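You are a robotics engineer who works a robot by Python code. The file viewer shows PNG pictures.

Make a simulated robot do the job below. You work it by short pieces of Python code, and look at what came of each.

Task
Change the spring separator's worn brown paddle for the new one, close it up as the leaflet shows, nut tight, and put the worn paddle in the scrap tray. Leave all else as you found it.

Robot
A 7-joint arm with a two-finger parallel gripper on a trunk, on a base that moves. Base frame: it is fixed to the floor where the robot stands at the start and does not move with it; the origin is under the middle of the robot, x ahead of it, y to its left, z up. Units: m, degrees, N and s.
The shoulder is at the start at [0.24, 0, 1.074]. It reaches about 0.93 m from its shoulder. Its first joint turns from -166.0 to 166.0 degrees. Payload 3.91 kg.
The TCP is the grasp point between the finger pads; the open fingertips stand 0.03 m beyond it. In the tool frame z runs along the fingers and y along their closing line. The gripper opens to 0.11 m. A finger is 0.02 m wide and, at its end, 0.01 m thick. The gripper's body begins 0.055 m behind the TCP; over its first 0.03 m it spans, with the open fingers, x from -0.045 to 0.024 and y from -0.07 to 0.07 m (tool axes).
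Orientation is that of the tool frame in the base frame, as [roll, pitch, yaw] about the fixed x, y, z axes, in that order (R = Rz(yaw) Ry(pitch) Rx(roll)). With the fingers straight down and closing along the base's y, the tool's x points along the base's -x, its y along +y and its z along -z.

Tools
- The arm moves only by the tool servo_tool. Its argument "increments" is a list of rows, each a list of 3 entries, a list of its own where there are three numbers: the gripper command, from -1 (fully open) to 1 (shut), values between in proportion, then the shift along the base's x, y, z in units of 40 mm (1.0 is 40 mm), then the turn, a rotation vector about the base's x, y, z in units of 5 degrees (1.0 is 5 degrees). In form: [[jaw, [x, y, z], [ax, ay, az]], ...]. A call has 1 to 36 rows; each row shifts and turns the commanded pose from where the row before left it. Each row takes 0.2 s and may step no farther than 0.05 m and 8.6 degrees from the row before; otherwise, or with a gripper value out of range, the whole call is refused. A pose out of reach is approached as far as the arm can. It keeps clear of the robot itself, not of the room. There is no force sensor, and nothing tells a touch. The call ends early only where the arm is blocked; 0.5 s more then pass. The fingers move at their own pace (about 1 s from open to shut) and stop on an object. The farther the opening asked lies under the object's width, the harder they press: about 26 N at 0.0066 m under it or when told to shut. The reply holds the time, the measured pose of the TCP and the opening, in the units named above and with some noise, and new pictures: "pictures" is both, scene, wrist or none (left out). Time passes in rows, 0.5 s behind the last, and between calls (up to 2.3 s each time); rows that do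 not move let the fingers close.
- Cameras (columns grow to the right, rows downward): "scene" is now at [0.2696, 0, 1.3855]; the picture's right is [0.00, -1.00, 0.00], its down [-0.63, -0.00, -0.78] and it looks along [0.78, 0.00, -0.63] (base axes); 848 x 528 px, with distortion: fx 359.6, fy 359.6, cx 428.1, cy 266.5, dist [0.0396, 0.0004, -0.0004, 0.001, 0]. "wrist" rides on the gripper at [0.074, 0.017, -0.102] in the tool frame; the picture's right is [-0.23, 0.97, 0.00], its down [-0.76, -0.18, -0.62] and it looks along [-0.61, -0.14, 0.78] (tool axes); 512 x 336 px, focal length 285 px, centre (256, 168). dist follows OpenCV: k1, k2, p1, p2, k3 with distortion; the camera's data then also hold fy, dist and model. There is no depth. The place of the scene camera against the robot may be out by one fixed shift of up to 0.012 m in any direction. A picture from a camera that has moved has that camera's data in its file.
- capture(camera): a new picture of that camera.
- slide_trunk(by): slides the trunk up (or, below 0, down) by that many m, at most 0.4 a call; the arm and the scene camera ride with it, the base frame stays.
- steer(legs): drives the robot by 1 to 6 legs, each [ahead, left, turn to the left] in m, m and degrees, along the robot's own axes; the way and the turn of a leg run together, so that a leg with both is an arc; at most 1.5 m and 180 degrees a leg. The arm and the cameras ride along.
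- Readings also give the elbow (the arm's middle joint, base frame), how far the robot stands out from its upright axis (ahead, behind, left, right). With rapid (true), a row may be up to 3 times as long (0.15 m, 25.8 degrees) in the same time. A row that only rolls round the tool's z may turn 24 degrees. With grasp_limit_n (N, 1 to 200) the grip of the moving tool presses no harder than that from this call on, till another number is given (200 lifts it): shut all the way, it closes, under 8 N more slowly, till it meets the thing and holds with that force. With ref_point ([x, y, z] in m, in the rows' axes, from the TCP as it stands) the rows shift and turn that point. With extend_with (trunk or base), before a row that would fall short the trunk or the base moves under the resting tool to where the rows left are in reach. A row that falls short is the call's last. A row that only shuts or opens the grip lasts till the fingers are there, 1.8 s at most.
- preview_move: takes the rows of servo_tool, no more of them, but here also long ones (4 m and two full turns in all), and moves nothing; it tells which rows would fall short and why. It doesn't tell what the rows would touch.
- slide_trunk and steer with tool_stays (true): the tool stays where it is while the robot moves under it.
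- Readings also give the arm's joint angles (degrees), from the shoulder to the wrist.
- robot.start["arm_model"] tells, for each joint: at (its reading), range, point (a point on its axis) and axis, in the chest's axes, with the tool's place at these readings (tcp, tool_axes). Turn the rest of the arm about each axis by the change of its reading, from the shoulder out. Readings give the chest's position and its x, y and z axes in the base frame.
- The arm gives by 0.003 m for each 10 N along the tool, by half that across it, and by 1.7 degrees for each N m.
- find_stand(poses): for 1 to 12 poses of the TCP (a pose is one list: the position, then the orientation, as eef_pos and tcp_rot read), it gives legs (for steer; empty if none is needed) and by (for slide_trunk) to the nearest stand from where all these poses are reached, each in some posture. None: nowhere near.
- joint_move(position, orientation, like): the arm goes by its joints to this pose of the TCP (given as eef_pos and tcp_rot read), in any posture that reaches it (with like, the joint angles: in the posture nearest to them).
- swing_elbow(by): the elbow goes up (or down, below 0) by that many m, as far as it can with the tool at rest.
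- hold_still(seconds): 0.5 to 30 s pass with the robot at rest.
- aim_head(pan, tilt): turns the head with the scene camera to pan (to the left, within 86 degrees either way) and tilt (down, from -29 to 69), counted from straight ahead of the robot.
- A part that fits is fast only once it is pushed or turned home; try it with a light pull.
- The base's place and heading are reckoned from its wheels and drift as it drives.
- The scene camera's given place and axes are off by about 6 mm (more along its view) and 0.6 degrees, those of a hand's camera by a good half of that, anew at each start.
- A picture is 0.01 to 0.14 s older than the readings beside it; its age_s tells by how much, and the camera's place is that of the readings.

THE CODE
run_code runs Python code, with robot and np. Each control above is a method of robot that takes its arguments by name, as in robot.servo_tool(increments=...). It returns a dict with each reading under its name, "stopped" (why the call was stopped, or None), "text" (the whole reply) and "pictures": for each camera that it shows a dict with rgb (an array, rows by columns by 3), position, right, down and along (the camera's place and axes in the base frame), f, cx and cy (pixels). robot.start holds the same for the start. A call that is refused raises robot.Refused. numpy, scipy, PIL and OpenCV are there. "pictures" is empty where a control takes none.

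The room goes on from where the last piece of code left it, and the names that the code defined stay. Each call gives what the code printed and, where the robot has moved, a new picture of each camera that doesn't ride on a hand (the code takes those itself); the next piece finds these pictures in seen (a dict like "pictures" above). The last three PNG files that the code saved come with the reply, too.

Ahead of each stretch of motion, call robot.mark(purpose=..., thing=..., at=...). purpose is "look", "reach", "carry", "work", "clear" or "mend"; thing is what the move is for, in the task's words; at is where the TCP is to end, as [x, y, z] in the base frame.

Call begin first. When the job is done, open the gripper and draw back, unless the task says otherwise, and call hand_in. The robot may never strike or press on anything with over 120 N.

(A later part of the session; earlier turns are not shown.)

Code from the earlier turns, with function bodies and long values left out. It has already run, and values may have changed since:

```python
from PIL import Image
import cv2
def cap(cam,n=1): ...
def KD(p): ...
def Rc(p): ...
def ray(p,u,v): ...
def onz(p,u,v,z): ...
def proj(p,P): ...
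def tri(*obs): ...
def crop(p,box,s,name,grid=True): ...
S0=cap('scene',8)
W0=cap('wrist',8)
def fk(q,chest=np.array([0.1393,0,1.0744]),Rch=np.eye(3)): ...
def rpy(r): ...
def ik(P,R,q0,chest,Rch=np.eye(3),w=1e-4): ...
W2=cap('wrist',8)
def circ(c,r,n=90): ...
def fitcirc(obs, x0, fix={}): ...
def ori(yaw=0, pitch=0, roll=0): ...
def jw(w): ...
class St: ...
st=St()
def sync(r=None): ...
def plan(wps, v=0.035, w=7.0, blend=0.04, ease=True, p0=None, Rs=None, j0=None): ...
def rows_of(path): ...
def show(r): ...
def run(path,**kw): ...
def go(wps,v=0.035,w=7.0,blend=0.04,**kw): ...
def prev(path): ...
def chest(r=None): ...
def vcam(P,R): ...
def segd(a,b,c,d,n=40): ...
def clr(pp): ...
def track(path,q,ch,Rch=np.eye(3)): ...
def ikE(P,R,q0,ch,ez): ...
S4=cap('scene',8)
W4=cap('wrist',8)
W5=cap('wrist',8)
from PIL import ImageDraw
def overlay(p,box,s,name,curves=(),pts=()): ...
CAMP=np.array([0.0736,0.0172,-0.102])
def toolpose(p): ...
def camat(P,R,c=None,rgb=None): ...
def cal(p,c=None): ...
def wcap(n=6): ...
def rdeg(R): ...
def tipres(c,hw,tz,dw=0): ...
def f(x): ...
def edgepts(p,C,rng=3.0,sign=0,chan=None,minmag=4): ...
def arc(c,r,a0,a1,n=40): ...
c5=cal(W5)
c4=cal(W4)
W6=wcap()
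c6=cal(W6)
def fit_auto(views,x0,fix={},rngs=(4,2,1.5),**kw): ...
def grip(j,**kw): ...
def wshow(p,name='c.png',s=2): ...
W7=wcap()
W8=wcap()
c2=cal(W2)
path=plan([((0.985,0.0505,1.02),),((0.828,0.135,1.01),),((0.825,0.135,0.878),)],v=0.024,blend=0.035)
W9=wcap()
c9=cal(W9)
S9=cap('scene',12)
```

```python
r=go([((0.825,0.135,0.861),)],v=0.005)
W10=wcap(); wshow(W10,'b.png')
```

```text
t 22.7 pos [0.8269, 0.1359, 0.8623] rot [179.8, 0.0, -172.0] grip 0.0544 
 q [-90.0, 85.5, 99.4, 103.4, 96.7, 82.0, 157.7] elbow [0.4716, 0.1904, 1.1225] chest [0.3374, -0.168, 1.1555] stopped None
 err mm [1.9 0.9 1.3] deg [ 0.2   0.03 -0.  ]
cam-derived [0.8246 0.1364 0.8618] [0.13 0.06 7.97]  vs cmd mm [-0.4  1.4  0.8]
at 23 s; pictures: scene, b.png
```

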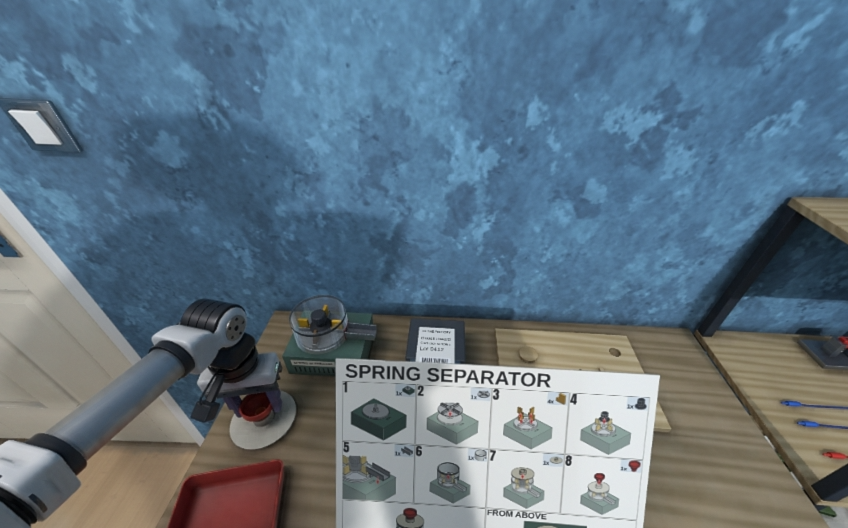

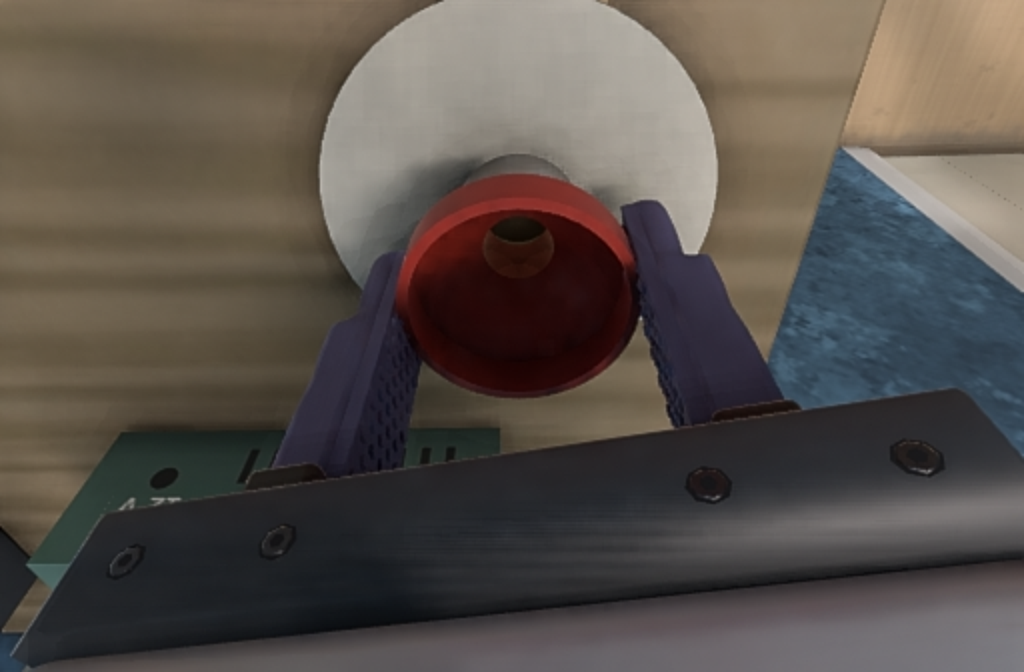

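```python
c10=cal(W10); print(proj(c10,[(0.9149,-0.0395,0.7994),(0.9158,-0.0095,0.8236)]))
LID_DOWN=(st.p.copy(),st.R.copy(),toolpose(W10))
robot.mark(purpose='clear',thing='lid with funnel',at=[0.825,0.135,0.92])
r=grip(jw(0.075))
W11=wcap(); wshow(W11,'a.png')
robot.mark(purpose='reach',thing='nut',at=[0.986,0.051,0.925])
r=go([((0.825,0.135,0.93),),((0.87,0.105,1.0),ori(5)),((0.985,0.051,0.995),ori(2),jw(0.05))],v=0.032,blend=0.04)
W12=wcap(); wshow(W12,'b.png',3)
```

```text
[[ 60.357  216.9352]
 [ 81.1659 239.184 ]]
t 23.6 pos [0.8249, 0.1348, 0.8621] rot [179.8, 0.0, -172.0] grip 0.0751 
 q [-90.1, 85.5, 99.6, 103.6, 96.9, 81.9, 157.6] elbow [0.4716, 0.1904, 1.1225] chest [0.3376, -0.168, 1.1554] stopped None
 err mm [-0.1 -0.2  1.1] deg [ 0.2   0.03 -0.  ]
cam-derived [0.8257 0.1358 0.8611] [0.2  0.15 8.06]  vs cmd mm [0.7 0.8 0.1]
t 26.8 pos [0.9859, 0.0536, 0.9949] rot [-179.9, 0.3, -178.2] grip 0.0497 
 q [-63.0, 94.5, 89.0, 81.3, 85.7, 91.4, 159.7] elbow [0.6318, 0.1355, 1.1872] chest [0.3385, -0.168, 1.157] stopped None
 err mm [ 0.9  2.6 -0.1] deg [-0.09 -0.3  -0.2 ]
cam-derived [0.9871 0.0548 0.9949] [-0.02 -0.25  1.83]  vs cmd mm [ 2.1  3.8 -0.1]
at 27 s; pictures: scene, a.png, b.png
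```

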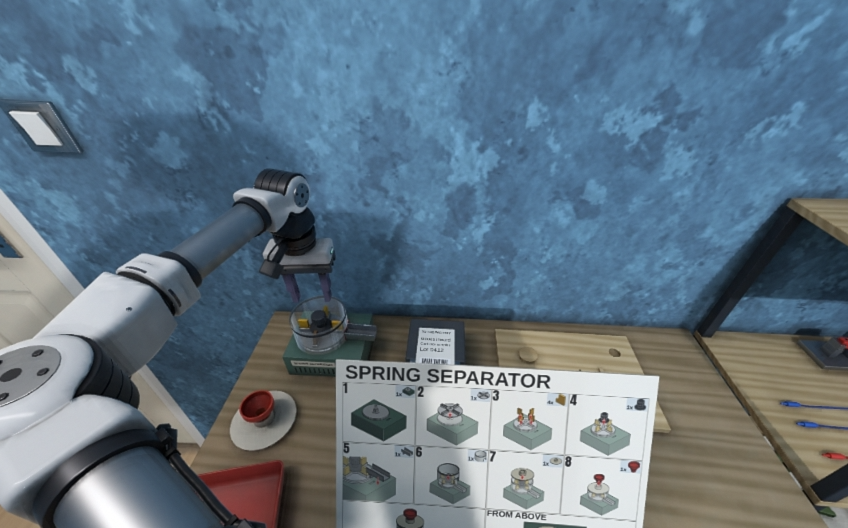

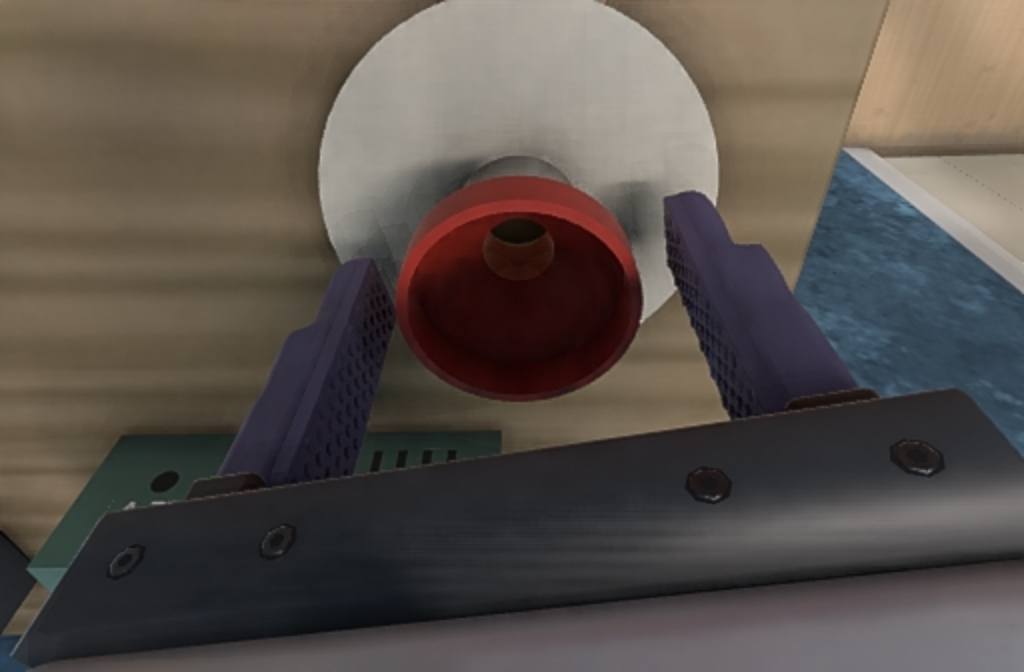

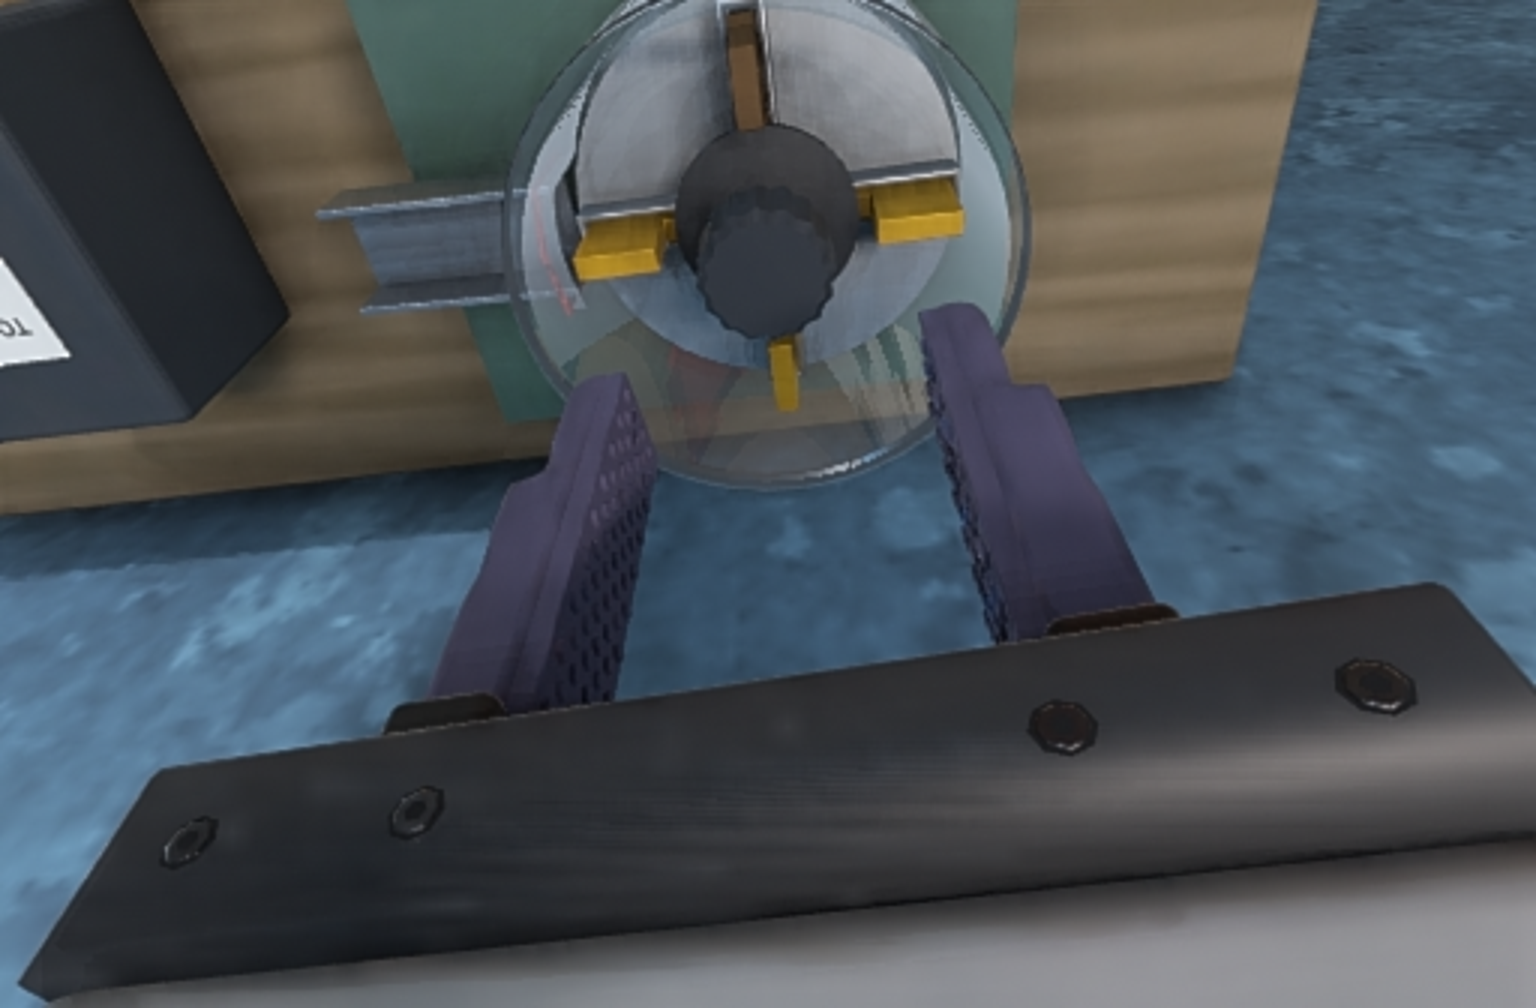

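```python
c12=cal(W12); crop(W12,(160,0,350,170),7,'a.png')
xr,e,obs=fit_auto([(c12,[(-25,25),(85,140),(220,300)])],[0.986,0.051,0.921,0.0575],{3:0.0575},rngs=(3,1.5));print('ring',xr,e)
for r_ in (0.0215,0.0225,0.0235):
    print('flange',fitcirc([(c12,[(225.5,70),(286,68),(250,41.5),(235,48.5),(274,46.5),(283,57),(227.5,60),(231,88),(282,84)])],[0.986,0.051,0.885,r_],{3:r_}))
overlay(c12,(160,0,350,170),7,'b.png',[circ(xr[:3],xr[3])],obs[0][1])
```

```text
ring [0.9874 0.0507 0.916  0.0575] 0.9714363257792391
flange (array([0.9829, 0.0532, 0.8934, 0.0215]), 0.2839958443746183)
flange (array([0.9863, 0.0525, 0.8841, 0.0225]), 0.2839958592773991)
flange (array([0.9896, 0.0518, 0.8747, 0.0235]), 0.2840015944547844)
at 27 s; pictures: a.png, b.png
```

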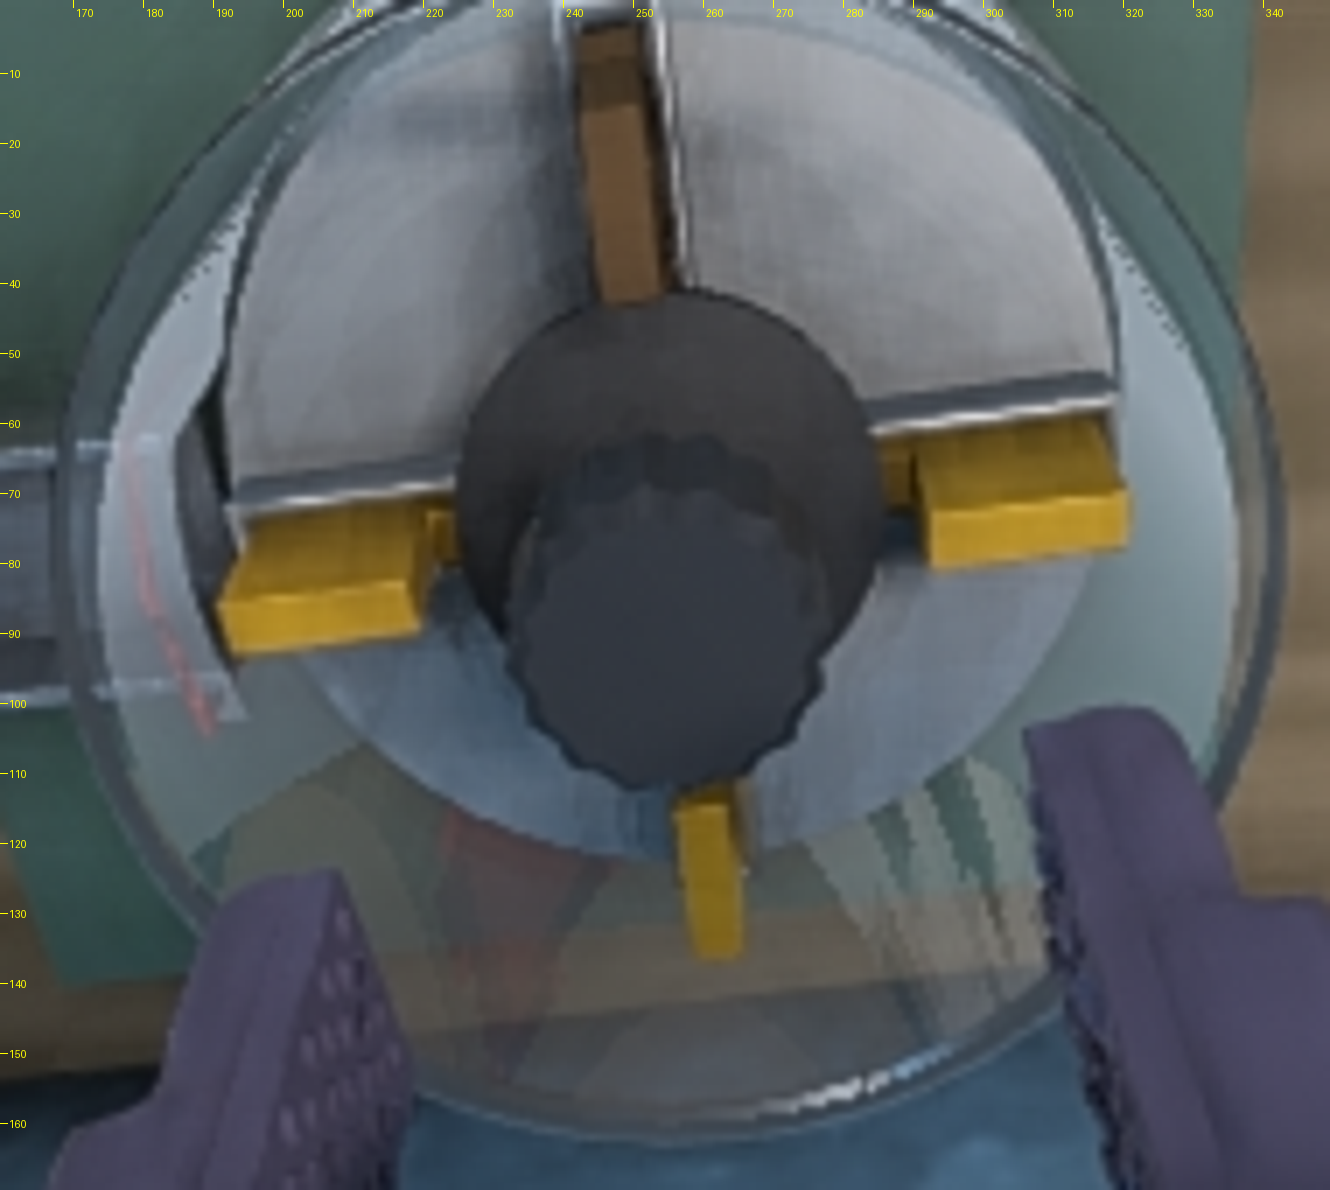

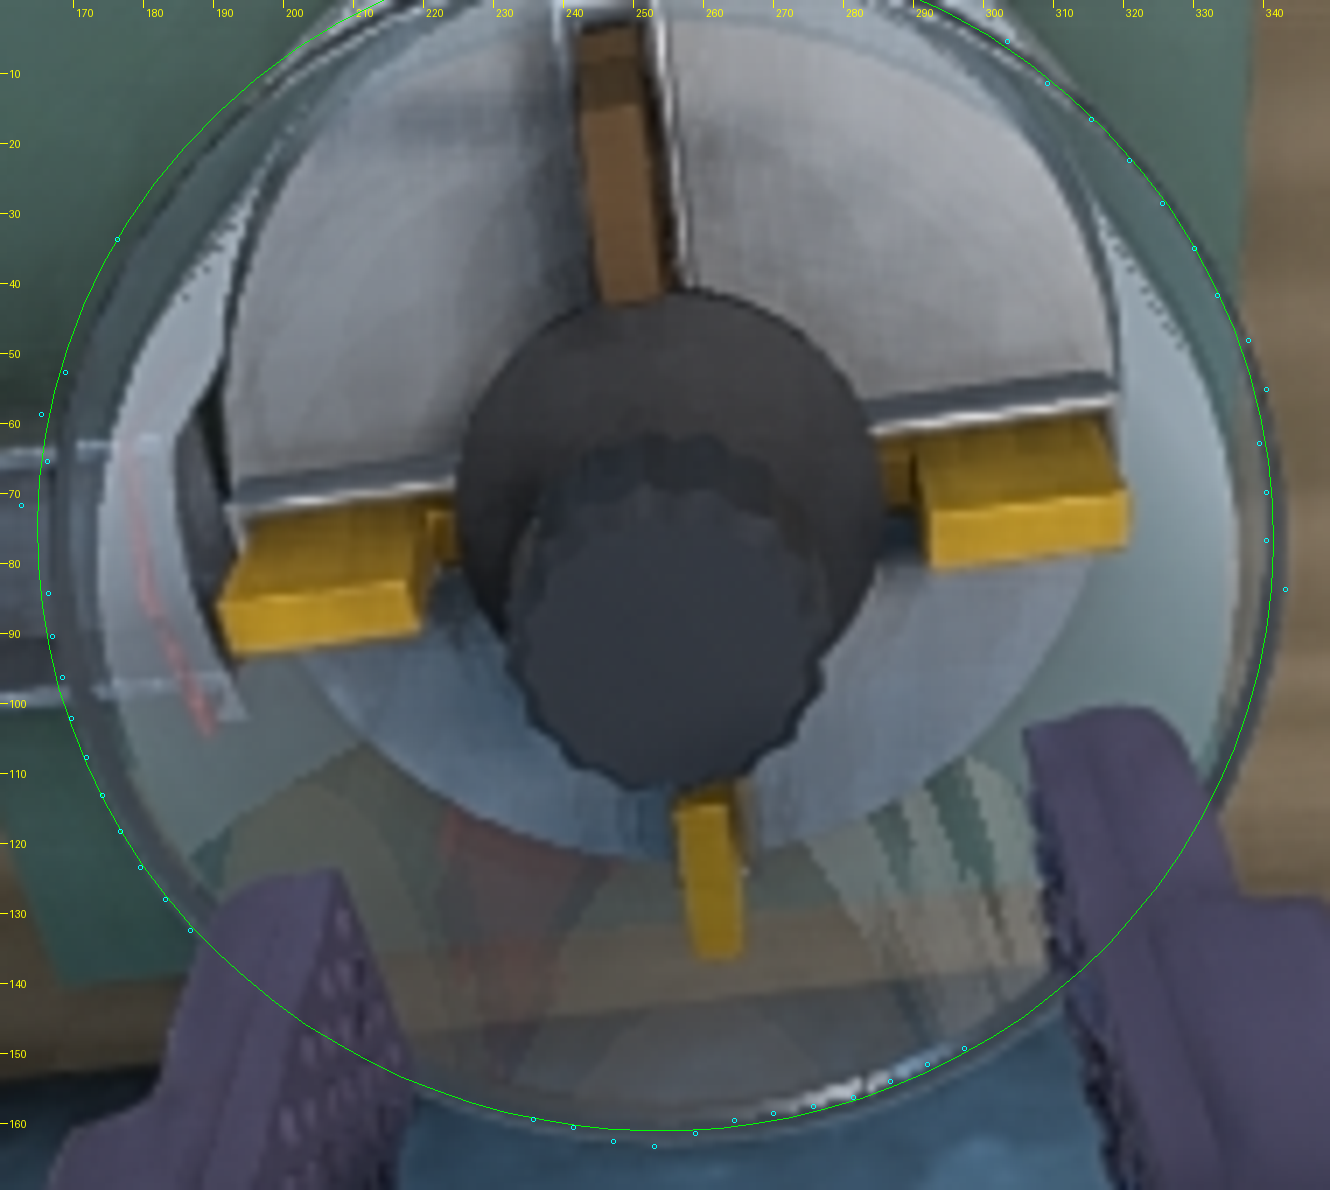

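```python
def onx(p,u,v,x):
    o,d=ray(p,u,v); return o+d*(x-o[0])/d[0]
print('ring outer',fitcirc([(c12,[(166.7,77),(343,76),(255,163.3),(187,133),(335,113),(175,36),(325,22),(200,9),(225,157.5),(290,154)])],[0.986,0.052,0.921,0.057],{0:0.986}))
print('ring inner',fitcirc([(c12,[(169.7,77),(340,76),(255,160.3),(189,130),(332.5,112)])],[0.986,0.052,0.921,0.054],{0:0.986}))
print('nut top',fitcirc([(c12,[(231.5,94),(277.3,96.5),(250,112.6),(241,109.3),(272,104.5),(264,111),(257,68.5),(248,69.2),(235,102.5)])],[0.986,0.052,0.91,0.015],{0:0.986}))
zt=onx(c12,255.5,81.3,0.986);print('paddle top',zt)
for nm,uvs in dict(right=[(190.5,85),(218,82),(219.5,90),(192.7,93.3)],left=[(291,72.5),(320.5,68.7),(320.5,77.5),(292.3,81)],rear=[(256,114.5),(263.3,114),(265.5,136),(258.5,136.7)],worn=[(242.5,14.8),(251,14.3),(254.3,42.5),(245.7,43)]).items():
    print(nm,np.array([onz(c12,*uv,zt[2]) for uv in uvs])[:,:2]-[0.986,0.0525])
print('table rear edge',onz(c12,0,171.5,0.799),onz(c12,410,126.5,0.799))
```

```text
ring outer (array([0.986 , 0.052 , 0.9205, 0.0566]), 0.8778517923371099)
ring inner (array([0.986 , 0.0521, 0.9218, 0.0539]), 0.08463716234534714)
nut top (array([0.986 , 0.0518, 0.9189, 0.0152]), 0.29235834403485444)
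paddle top [0.986  0.0525 0.9017]
right [[-0.0061 -0.0455]
 [-0.0045 -0.0259]
 [ 0.0014 -0.0264]
 [ 0.0002 -0.046 ]]
left [[-0.0015  0.025 ]
 [-0.0003  0.045 ]
 [ 0.0059  0.0447]
 [ 0.0047  0.0252]]
rear [[ 0.0255 -0.0046]
 [ 0.0261  0.0009]
 [ 0.0457 -0.0008]
 [ 0.0453 -0.0064]]
worn [[-0.0424  0.0002]
 [-0.0417  0.0053]
 [-0.0254  0.0042]
 [-0.0261 -0.0013]]
table rear edge [ 1.0844 -0.3193  0.799 ] [1.1159 0.214  0.799 ]
at 27 s; pictures: none, as the robot has not moved
```

```python
P9,R9=toolpose(W9)
def tcirc(P,R,r,z): 
    t=np.linspace(0,2*np.pi,90); return P+(R@np.c_[r*np.cos(t),r*np.sin(t),np.full(90,z)].T).T
off=np.array([0.002,0.011,0.008])
overlay(S9,(160,280,310,450),7,'a.png',[tcirc(P9+off,R9,0.1,-0.12),tcirc(P9+off,R9,0.115,-0.12)],proj(S9,[P9+off,P9+off+R9@CAMP]))
P4,R4=toolpose(W4)
overlay(S4,(420,30,590,290),4,'b.png',[tcirc(P4+off,R4,0.1,-0.12),tcirc(P4+off,R4,0.115,-0.12)],proj(S4,[P4+off,P4+off+R4@CAMP]))
P0,Rr0=toolpose(W0)
overlay(S0,(0,200,330,460),4,'c.png',[tcirc(P0+off,Rr0,0.1,-0.12),tcirc(P0+off,Rr0,0.115,-0.12)],proj(S0,[P0+off,P0+off+Rr0@CAMP]))
```

```text
at 27 s; pictures: a.png, b.png, c.png
```

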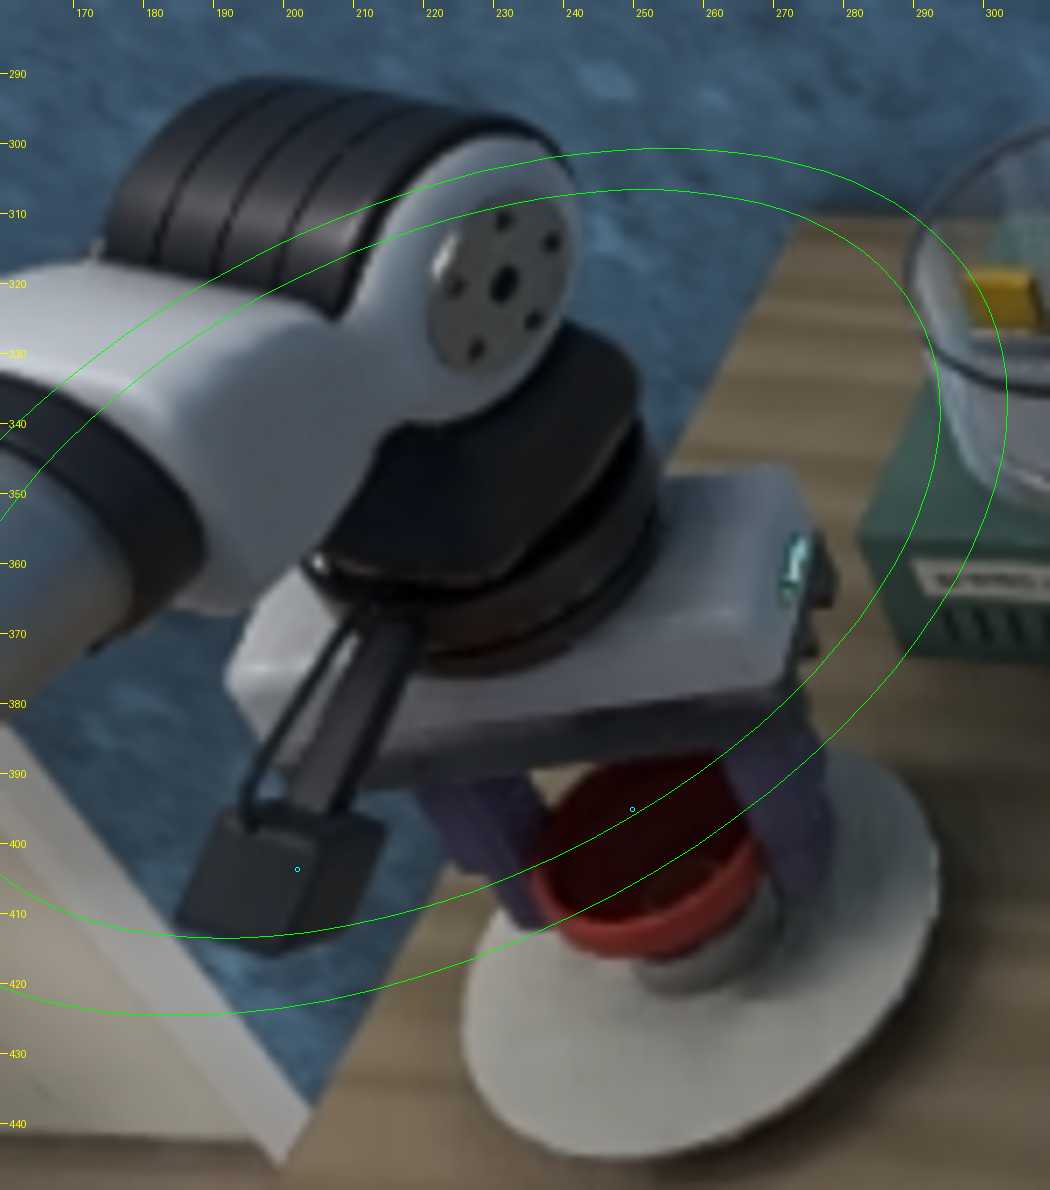

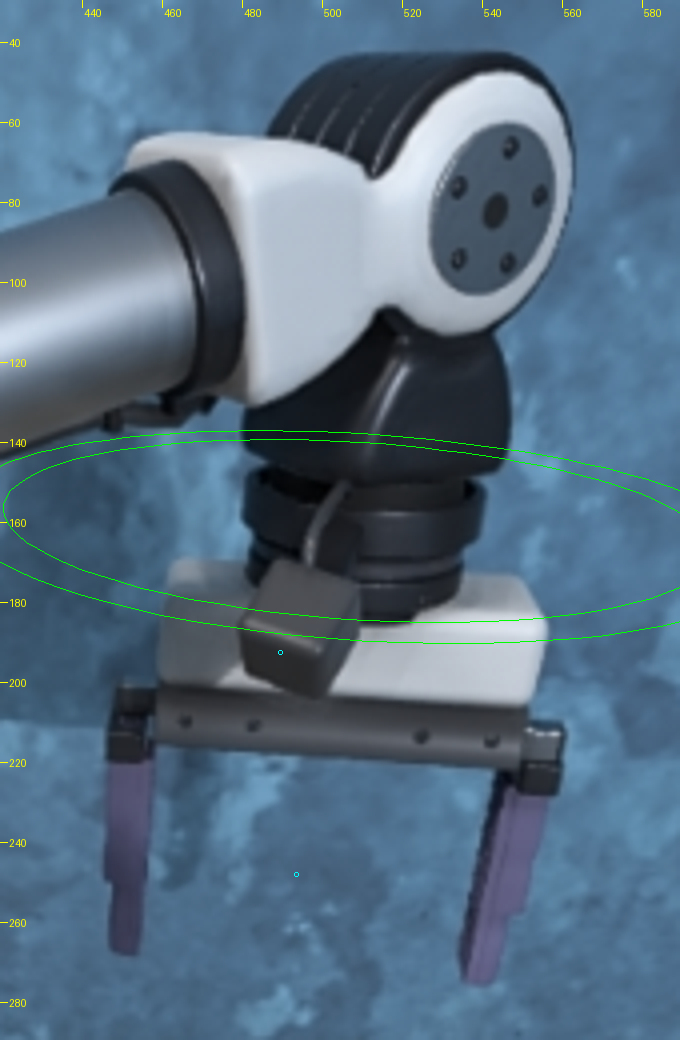

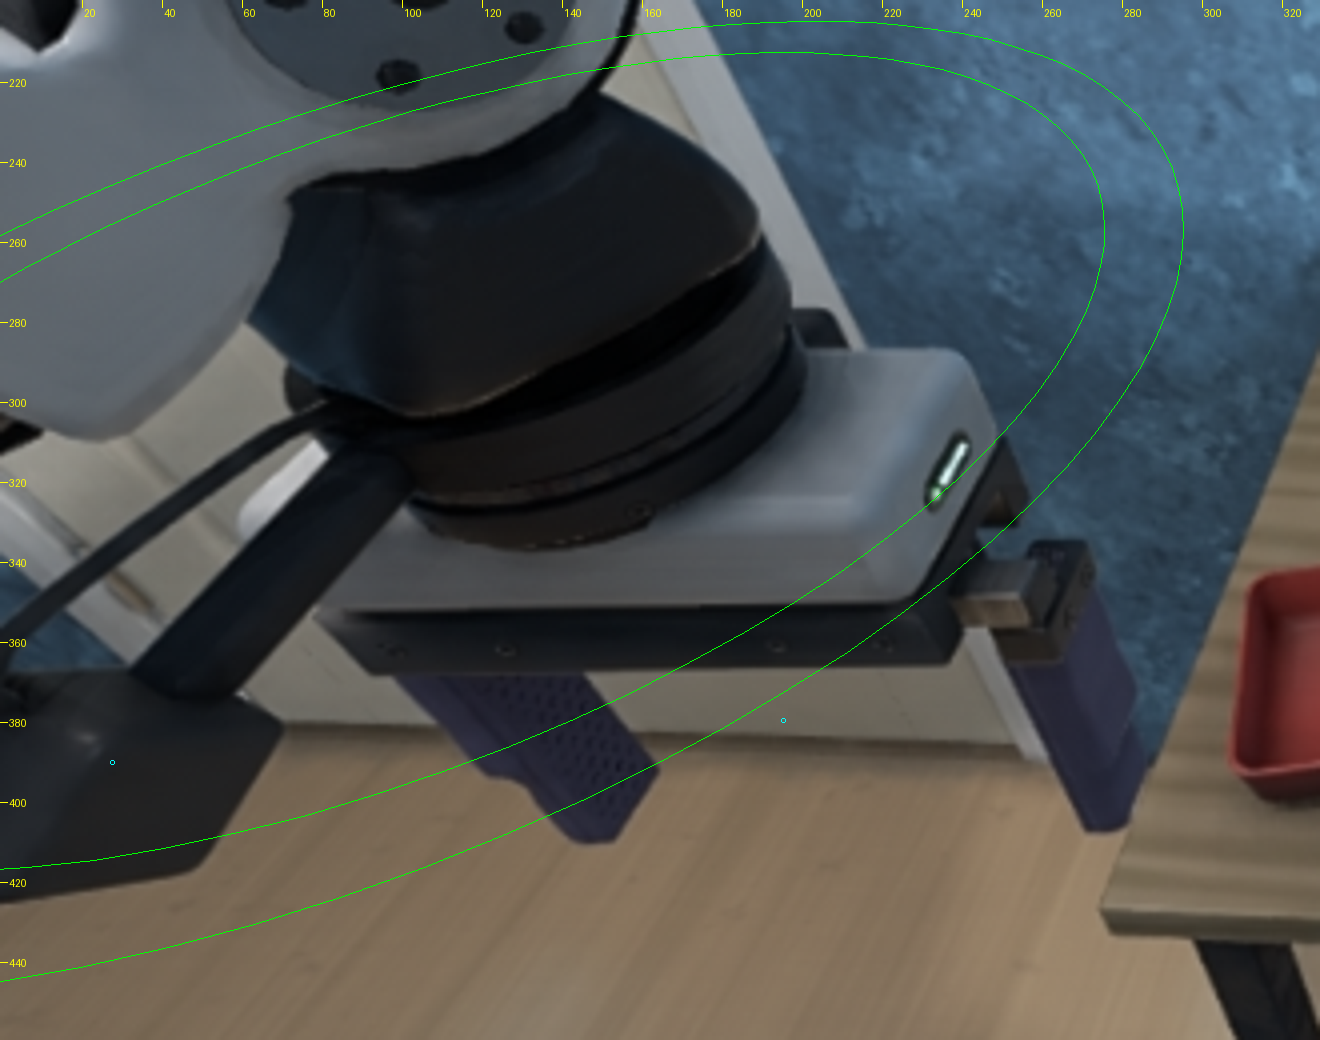

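```python
r=go([((0.985,0.050,0.937),ori(0),jw(0.046))],v=0.018)
W13=wcap(); wshow(W13,'b.png',3)
```

```text
t 28.3 pos [0.9869, 0.0511, 0.9357] rot [-180.0, 0.2, -179.9] grip 0.0461 
 q [-62.8, 90.4, 92.8, 81.9, 89.2, 87.2, 160.8] elbow [0.6333, 0.1358, 1.1565] chest [0.3385, -0.168, 1.157] stopped None
 err mm [ 1.9  1.1 -1.3] deg [ 0.  -0.2  0.1]
cam-derived [0.9863 0.0516 0.9362] [0.03 0.01 0.17]  vs cmd mm [ 1.3  1.6 -0.8]
at 28 s; pictures: scene, b.png
```

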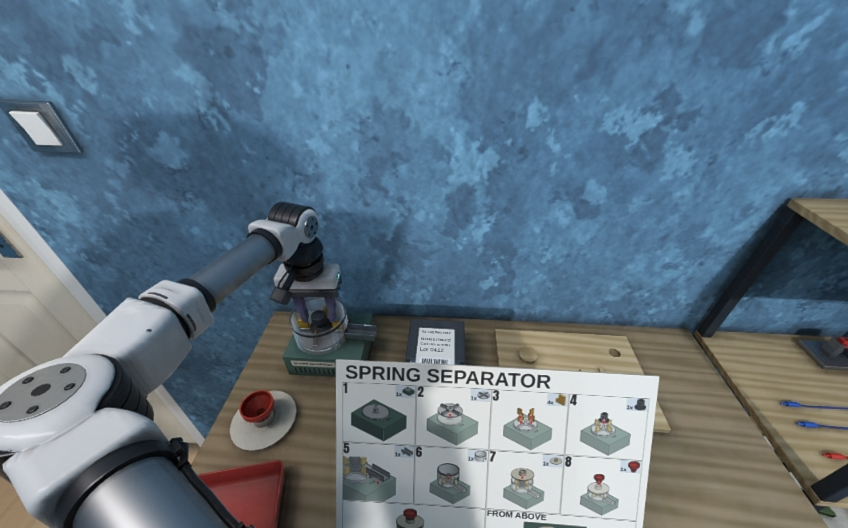

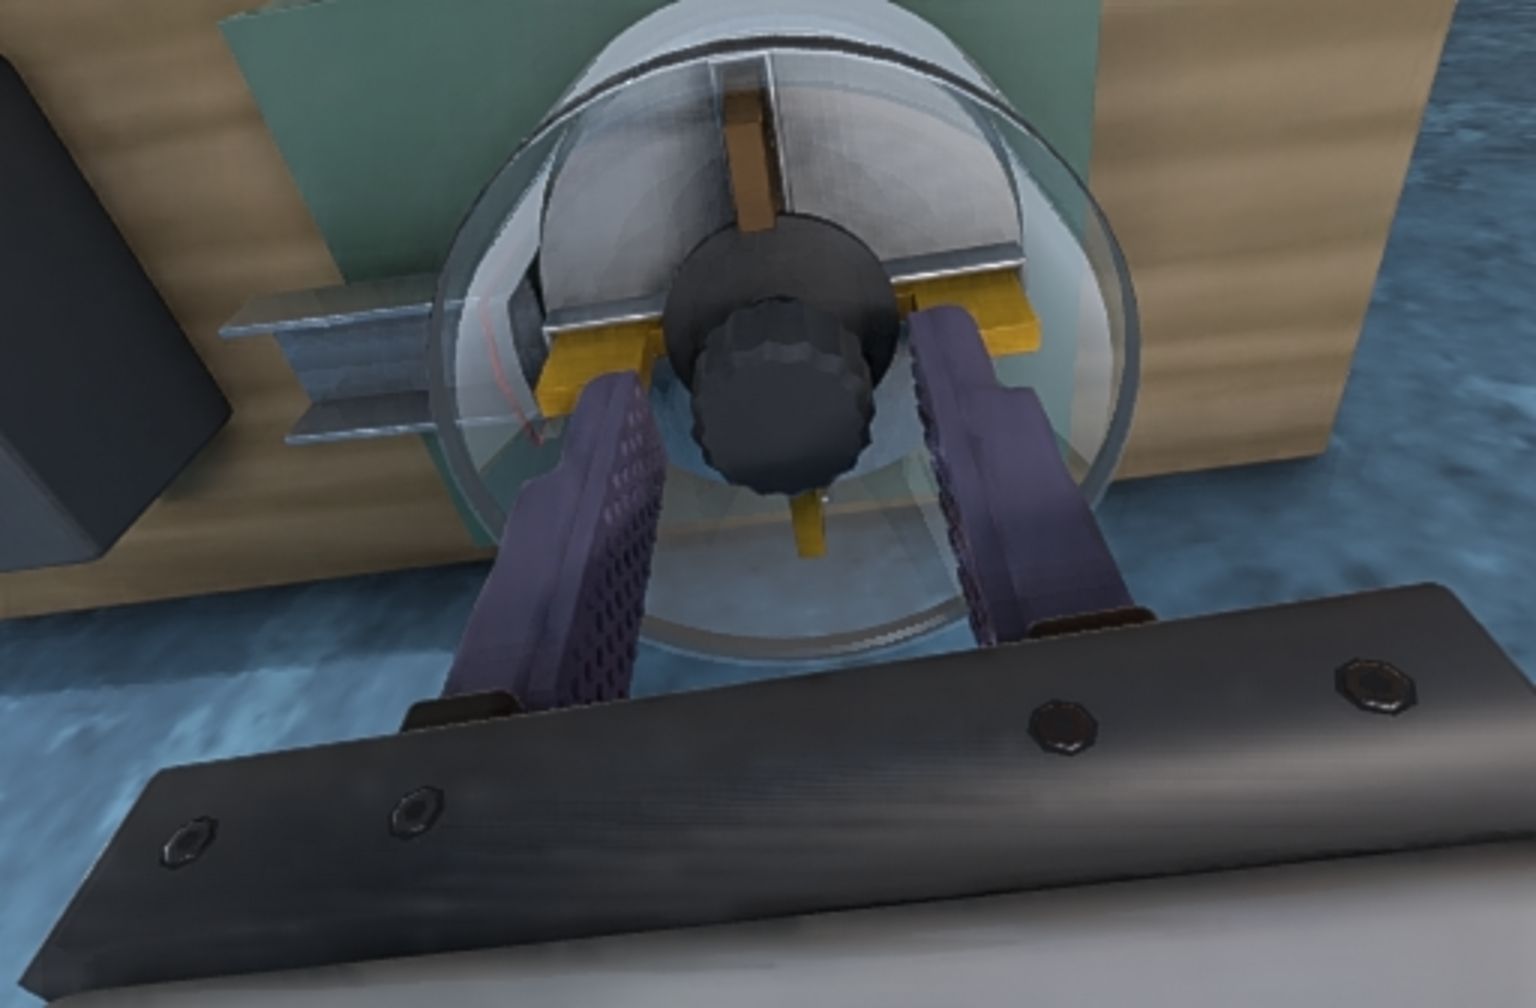

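```python
c13=cal(W13); crop(W13,(170,10,360,195),7,'a.png')
x,e,obs=fit_auto([(c12,[(-85,85)]),(c13,[(-85,85)])],[0.986,0.052,0.917,0.015],rngs=(4,2.5,2));print('nut',x,e)
xf,e,obs2=fit_auto([(c12,[(105,160),(200,255)]),(c13,[(105,160),(200,255)])],[0.986,0.052,0.884,0.0225],rngs=(3,2,1.5));print('flange',xf,e)
overlay(c13,(170,10,360,195),7,'b.png',[circ(x[:3],x[3]),circ(xf[:3],xf[3])],obs[1][1]+obs2[1][1])
print('worn',tri((c12,245.7,43),(c13,246,76.7)),tri((c12,254.3,42.5),(c13,258,75.5)))
print('rear',tri((c12,265.5,136),(c13,275.3,184.5)),tri((c12,258.5,136.7),(c13,266.3,185.5)))
print('FRtop',tri((c4,441.5,28.6),(c9,27.7,261.2),(c13,72.7,7)))
```

```text
nut [0.9892 0.0513 0.9125 0.0155] 0.7556350484215774
flange [0.9895 0.0512 0.8758 0.0239] 0.3055534873427852
worn (array([0.9618, 0.0501, 0.8938]), [0.00035452531807258515, 0.00035452531807262944]) (array([0.9632, 0.0559, 0.8918]), [0.00016597120763183645, 0.00016597120763175904])
rear (array([1.0348, 0.0514, 0.8968]), [0.0001635674671379489, 0.00016356746713798085]) (array([1.0343, 0.0456, 0.8968]), [6.911385039338153e-05, 6.91138503934674e-05])
FRtop (array([ 0.9147, -0.0394,  0.8579]), [0.0003852934489234475, 0.000957322197589294, 0.0010970494816482732])
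at 28 s; pictures: a.png, b.png
```

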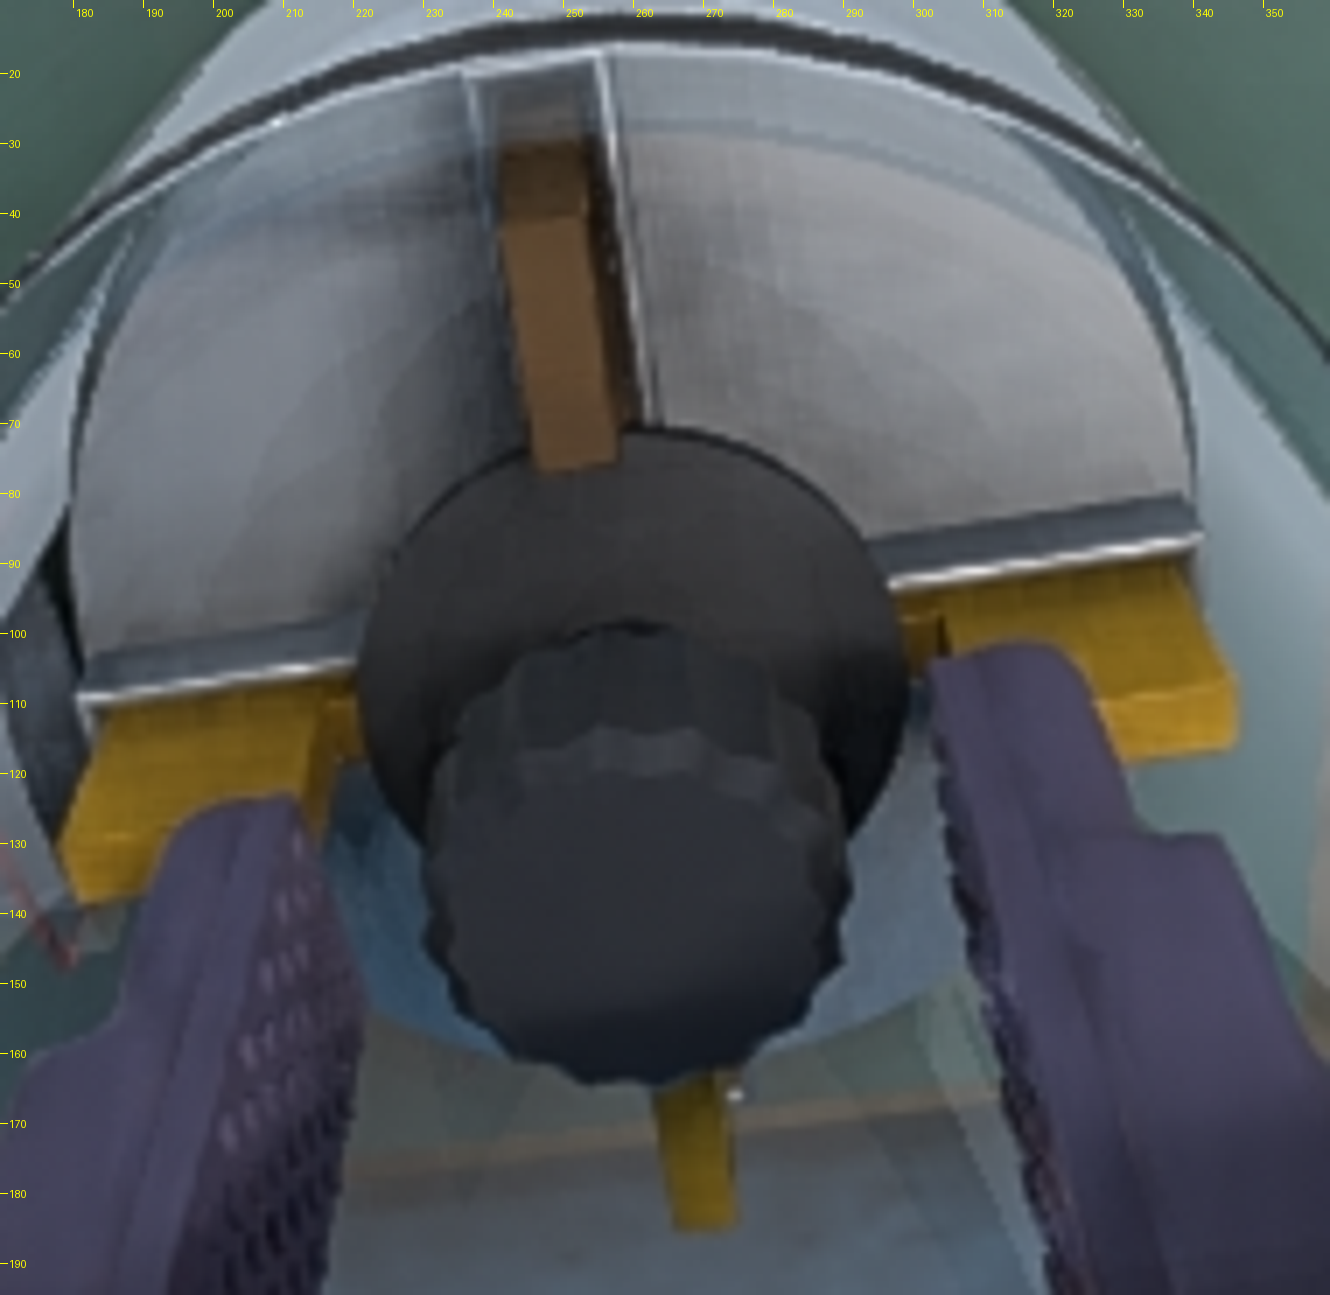

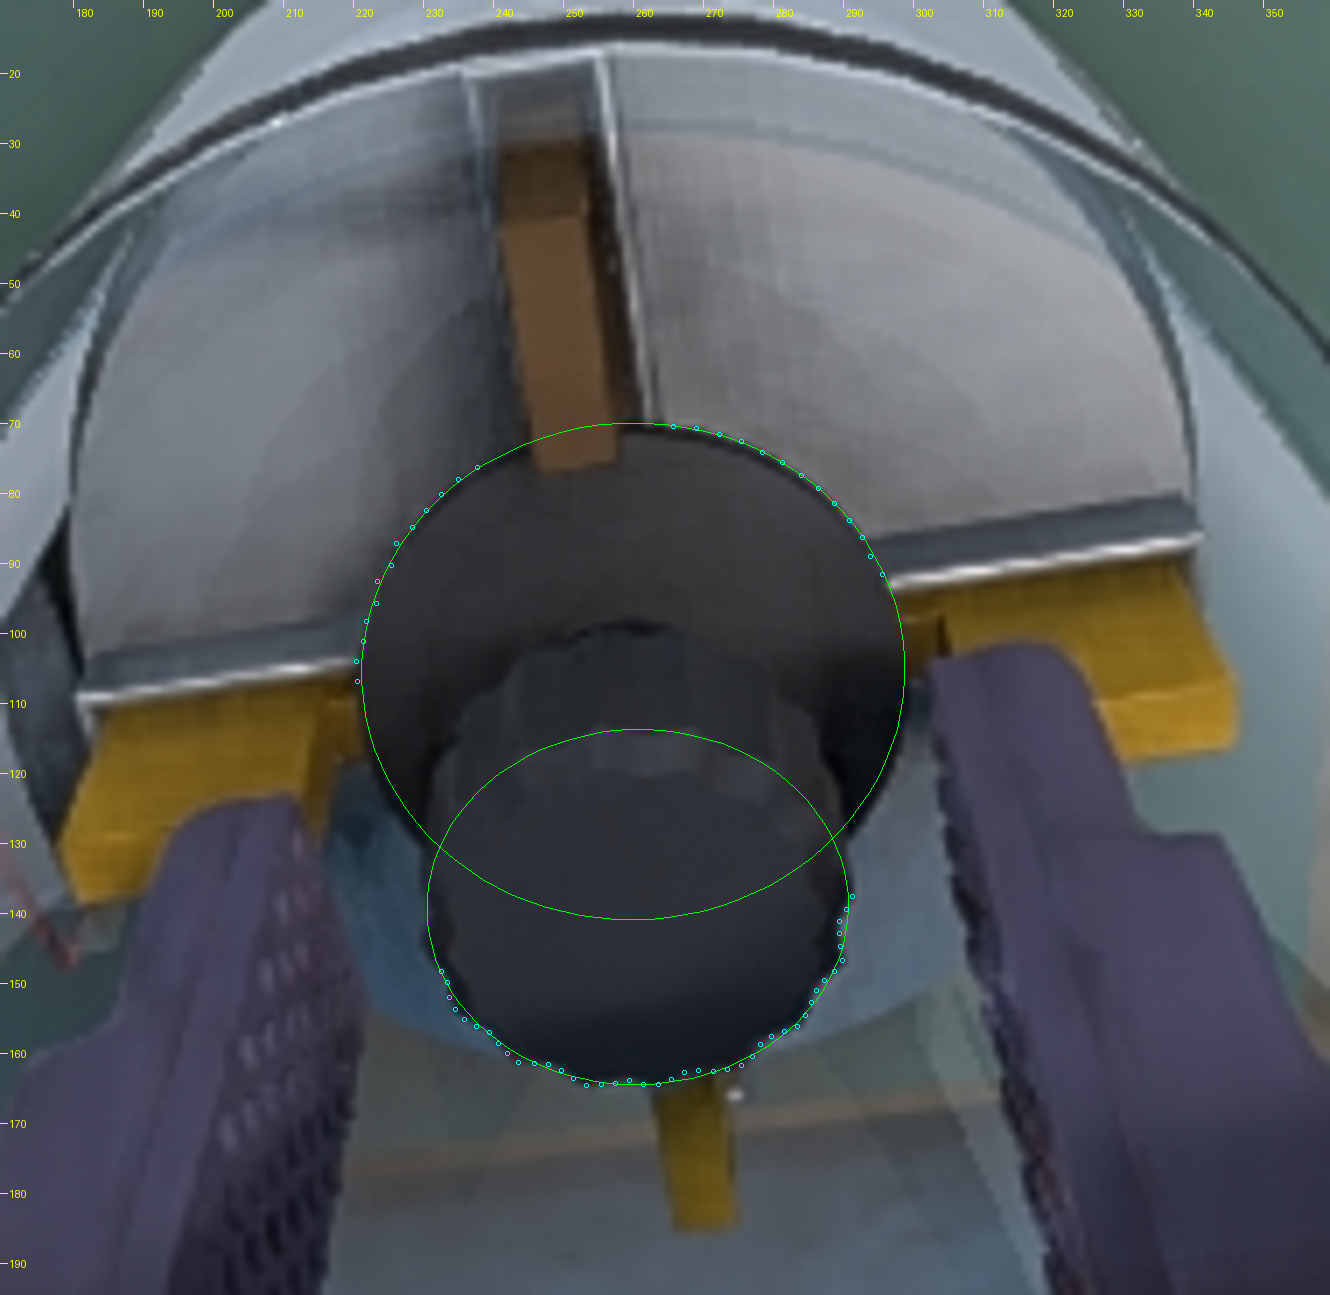

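```python
V=dict(W4=W4,W5=W5,W6=W6,W7=W7,W8=W8,W9=W9,W10=W10,W11=W11,W12=W12,W13=W13)
PT=dict(FRt=(0.9147,-0.0394,0.858),FRb=(0.9149,-0.0395,0.7994),RRt=(1.0433,-0.0472,0.8595),chF=(0.9635,-0.0625,0.8768),chR=(0.9925,-0.0641,0.877),
 boxb=(1.0184,-0.1401,0.7975),lab1=(0.9904,-0.1565,0.873),lab2=(0.9859,-0.2341,0.8725),sock=(0.9158,-0.0095,0.8236),tab=(1.1159,0.214,0.799),FLb=(0.9243,0.118,0.799))
def montage(items,name,h=9,s=7,cols=10):
    n=len(items);W=(2*h+1)*s;im=Image.new('RGB',(cols*(W+4),((n+cols-1)//cols)*(W+14)),(30,30,30));d=ImageDraw.Draw(im)
    for i,(lab,p,uv) in enumerate(items):
        M=np.array([[1/s,0,uv[0]-(W/2-.5)/s],[0,1/s,uv[1]-(W/2-.5)/s]])
        t=cv2.warpAffine(p['rgb'],M,(W,W),flags=cv2.INTER_CUBIC|cv2.WARP_INVERSE_MAP).astype(float)
        lo,hi=np.percentile(t,0.5),np.percentile(t,99.5);t=np.clip((t-lo)/(hi-lo+1e-6)*230+10,0,255).astype(np.uint8)
        x,y=(i%cols)*(W+4),(i//cols)*(W+14);im.paste(Image.fromarray(t),(x,y+12));d.text((x,y),lab,fill=(255,255,0))
        cx,cy=x+W/2-.5,y+12+W/2-.5;d.line([cx-5,cy,cx+5,cy],fill=(255,0,0));d.line([cx,cy-5,cx,cy+5],fill=(255,0,0))
    im.save(name)
items=[];OB={}
for k,X in PT.items():
    for vn,p in V.items():
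        uv=proj(cal(p),X)[0]
        if 4<uv[0]<508 and 4<uv[1]<290: items.append((f'{k} {vn}',p,uv));OB[k,vn]=uv
print(len(items));montage(items,'a.png',cols=11)
```

```text
59
at 28 s; pictures: a.png
```

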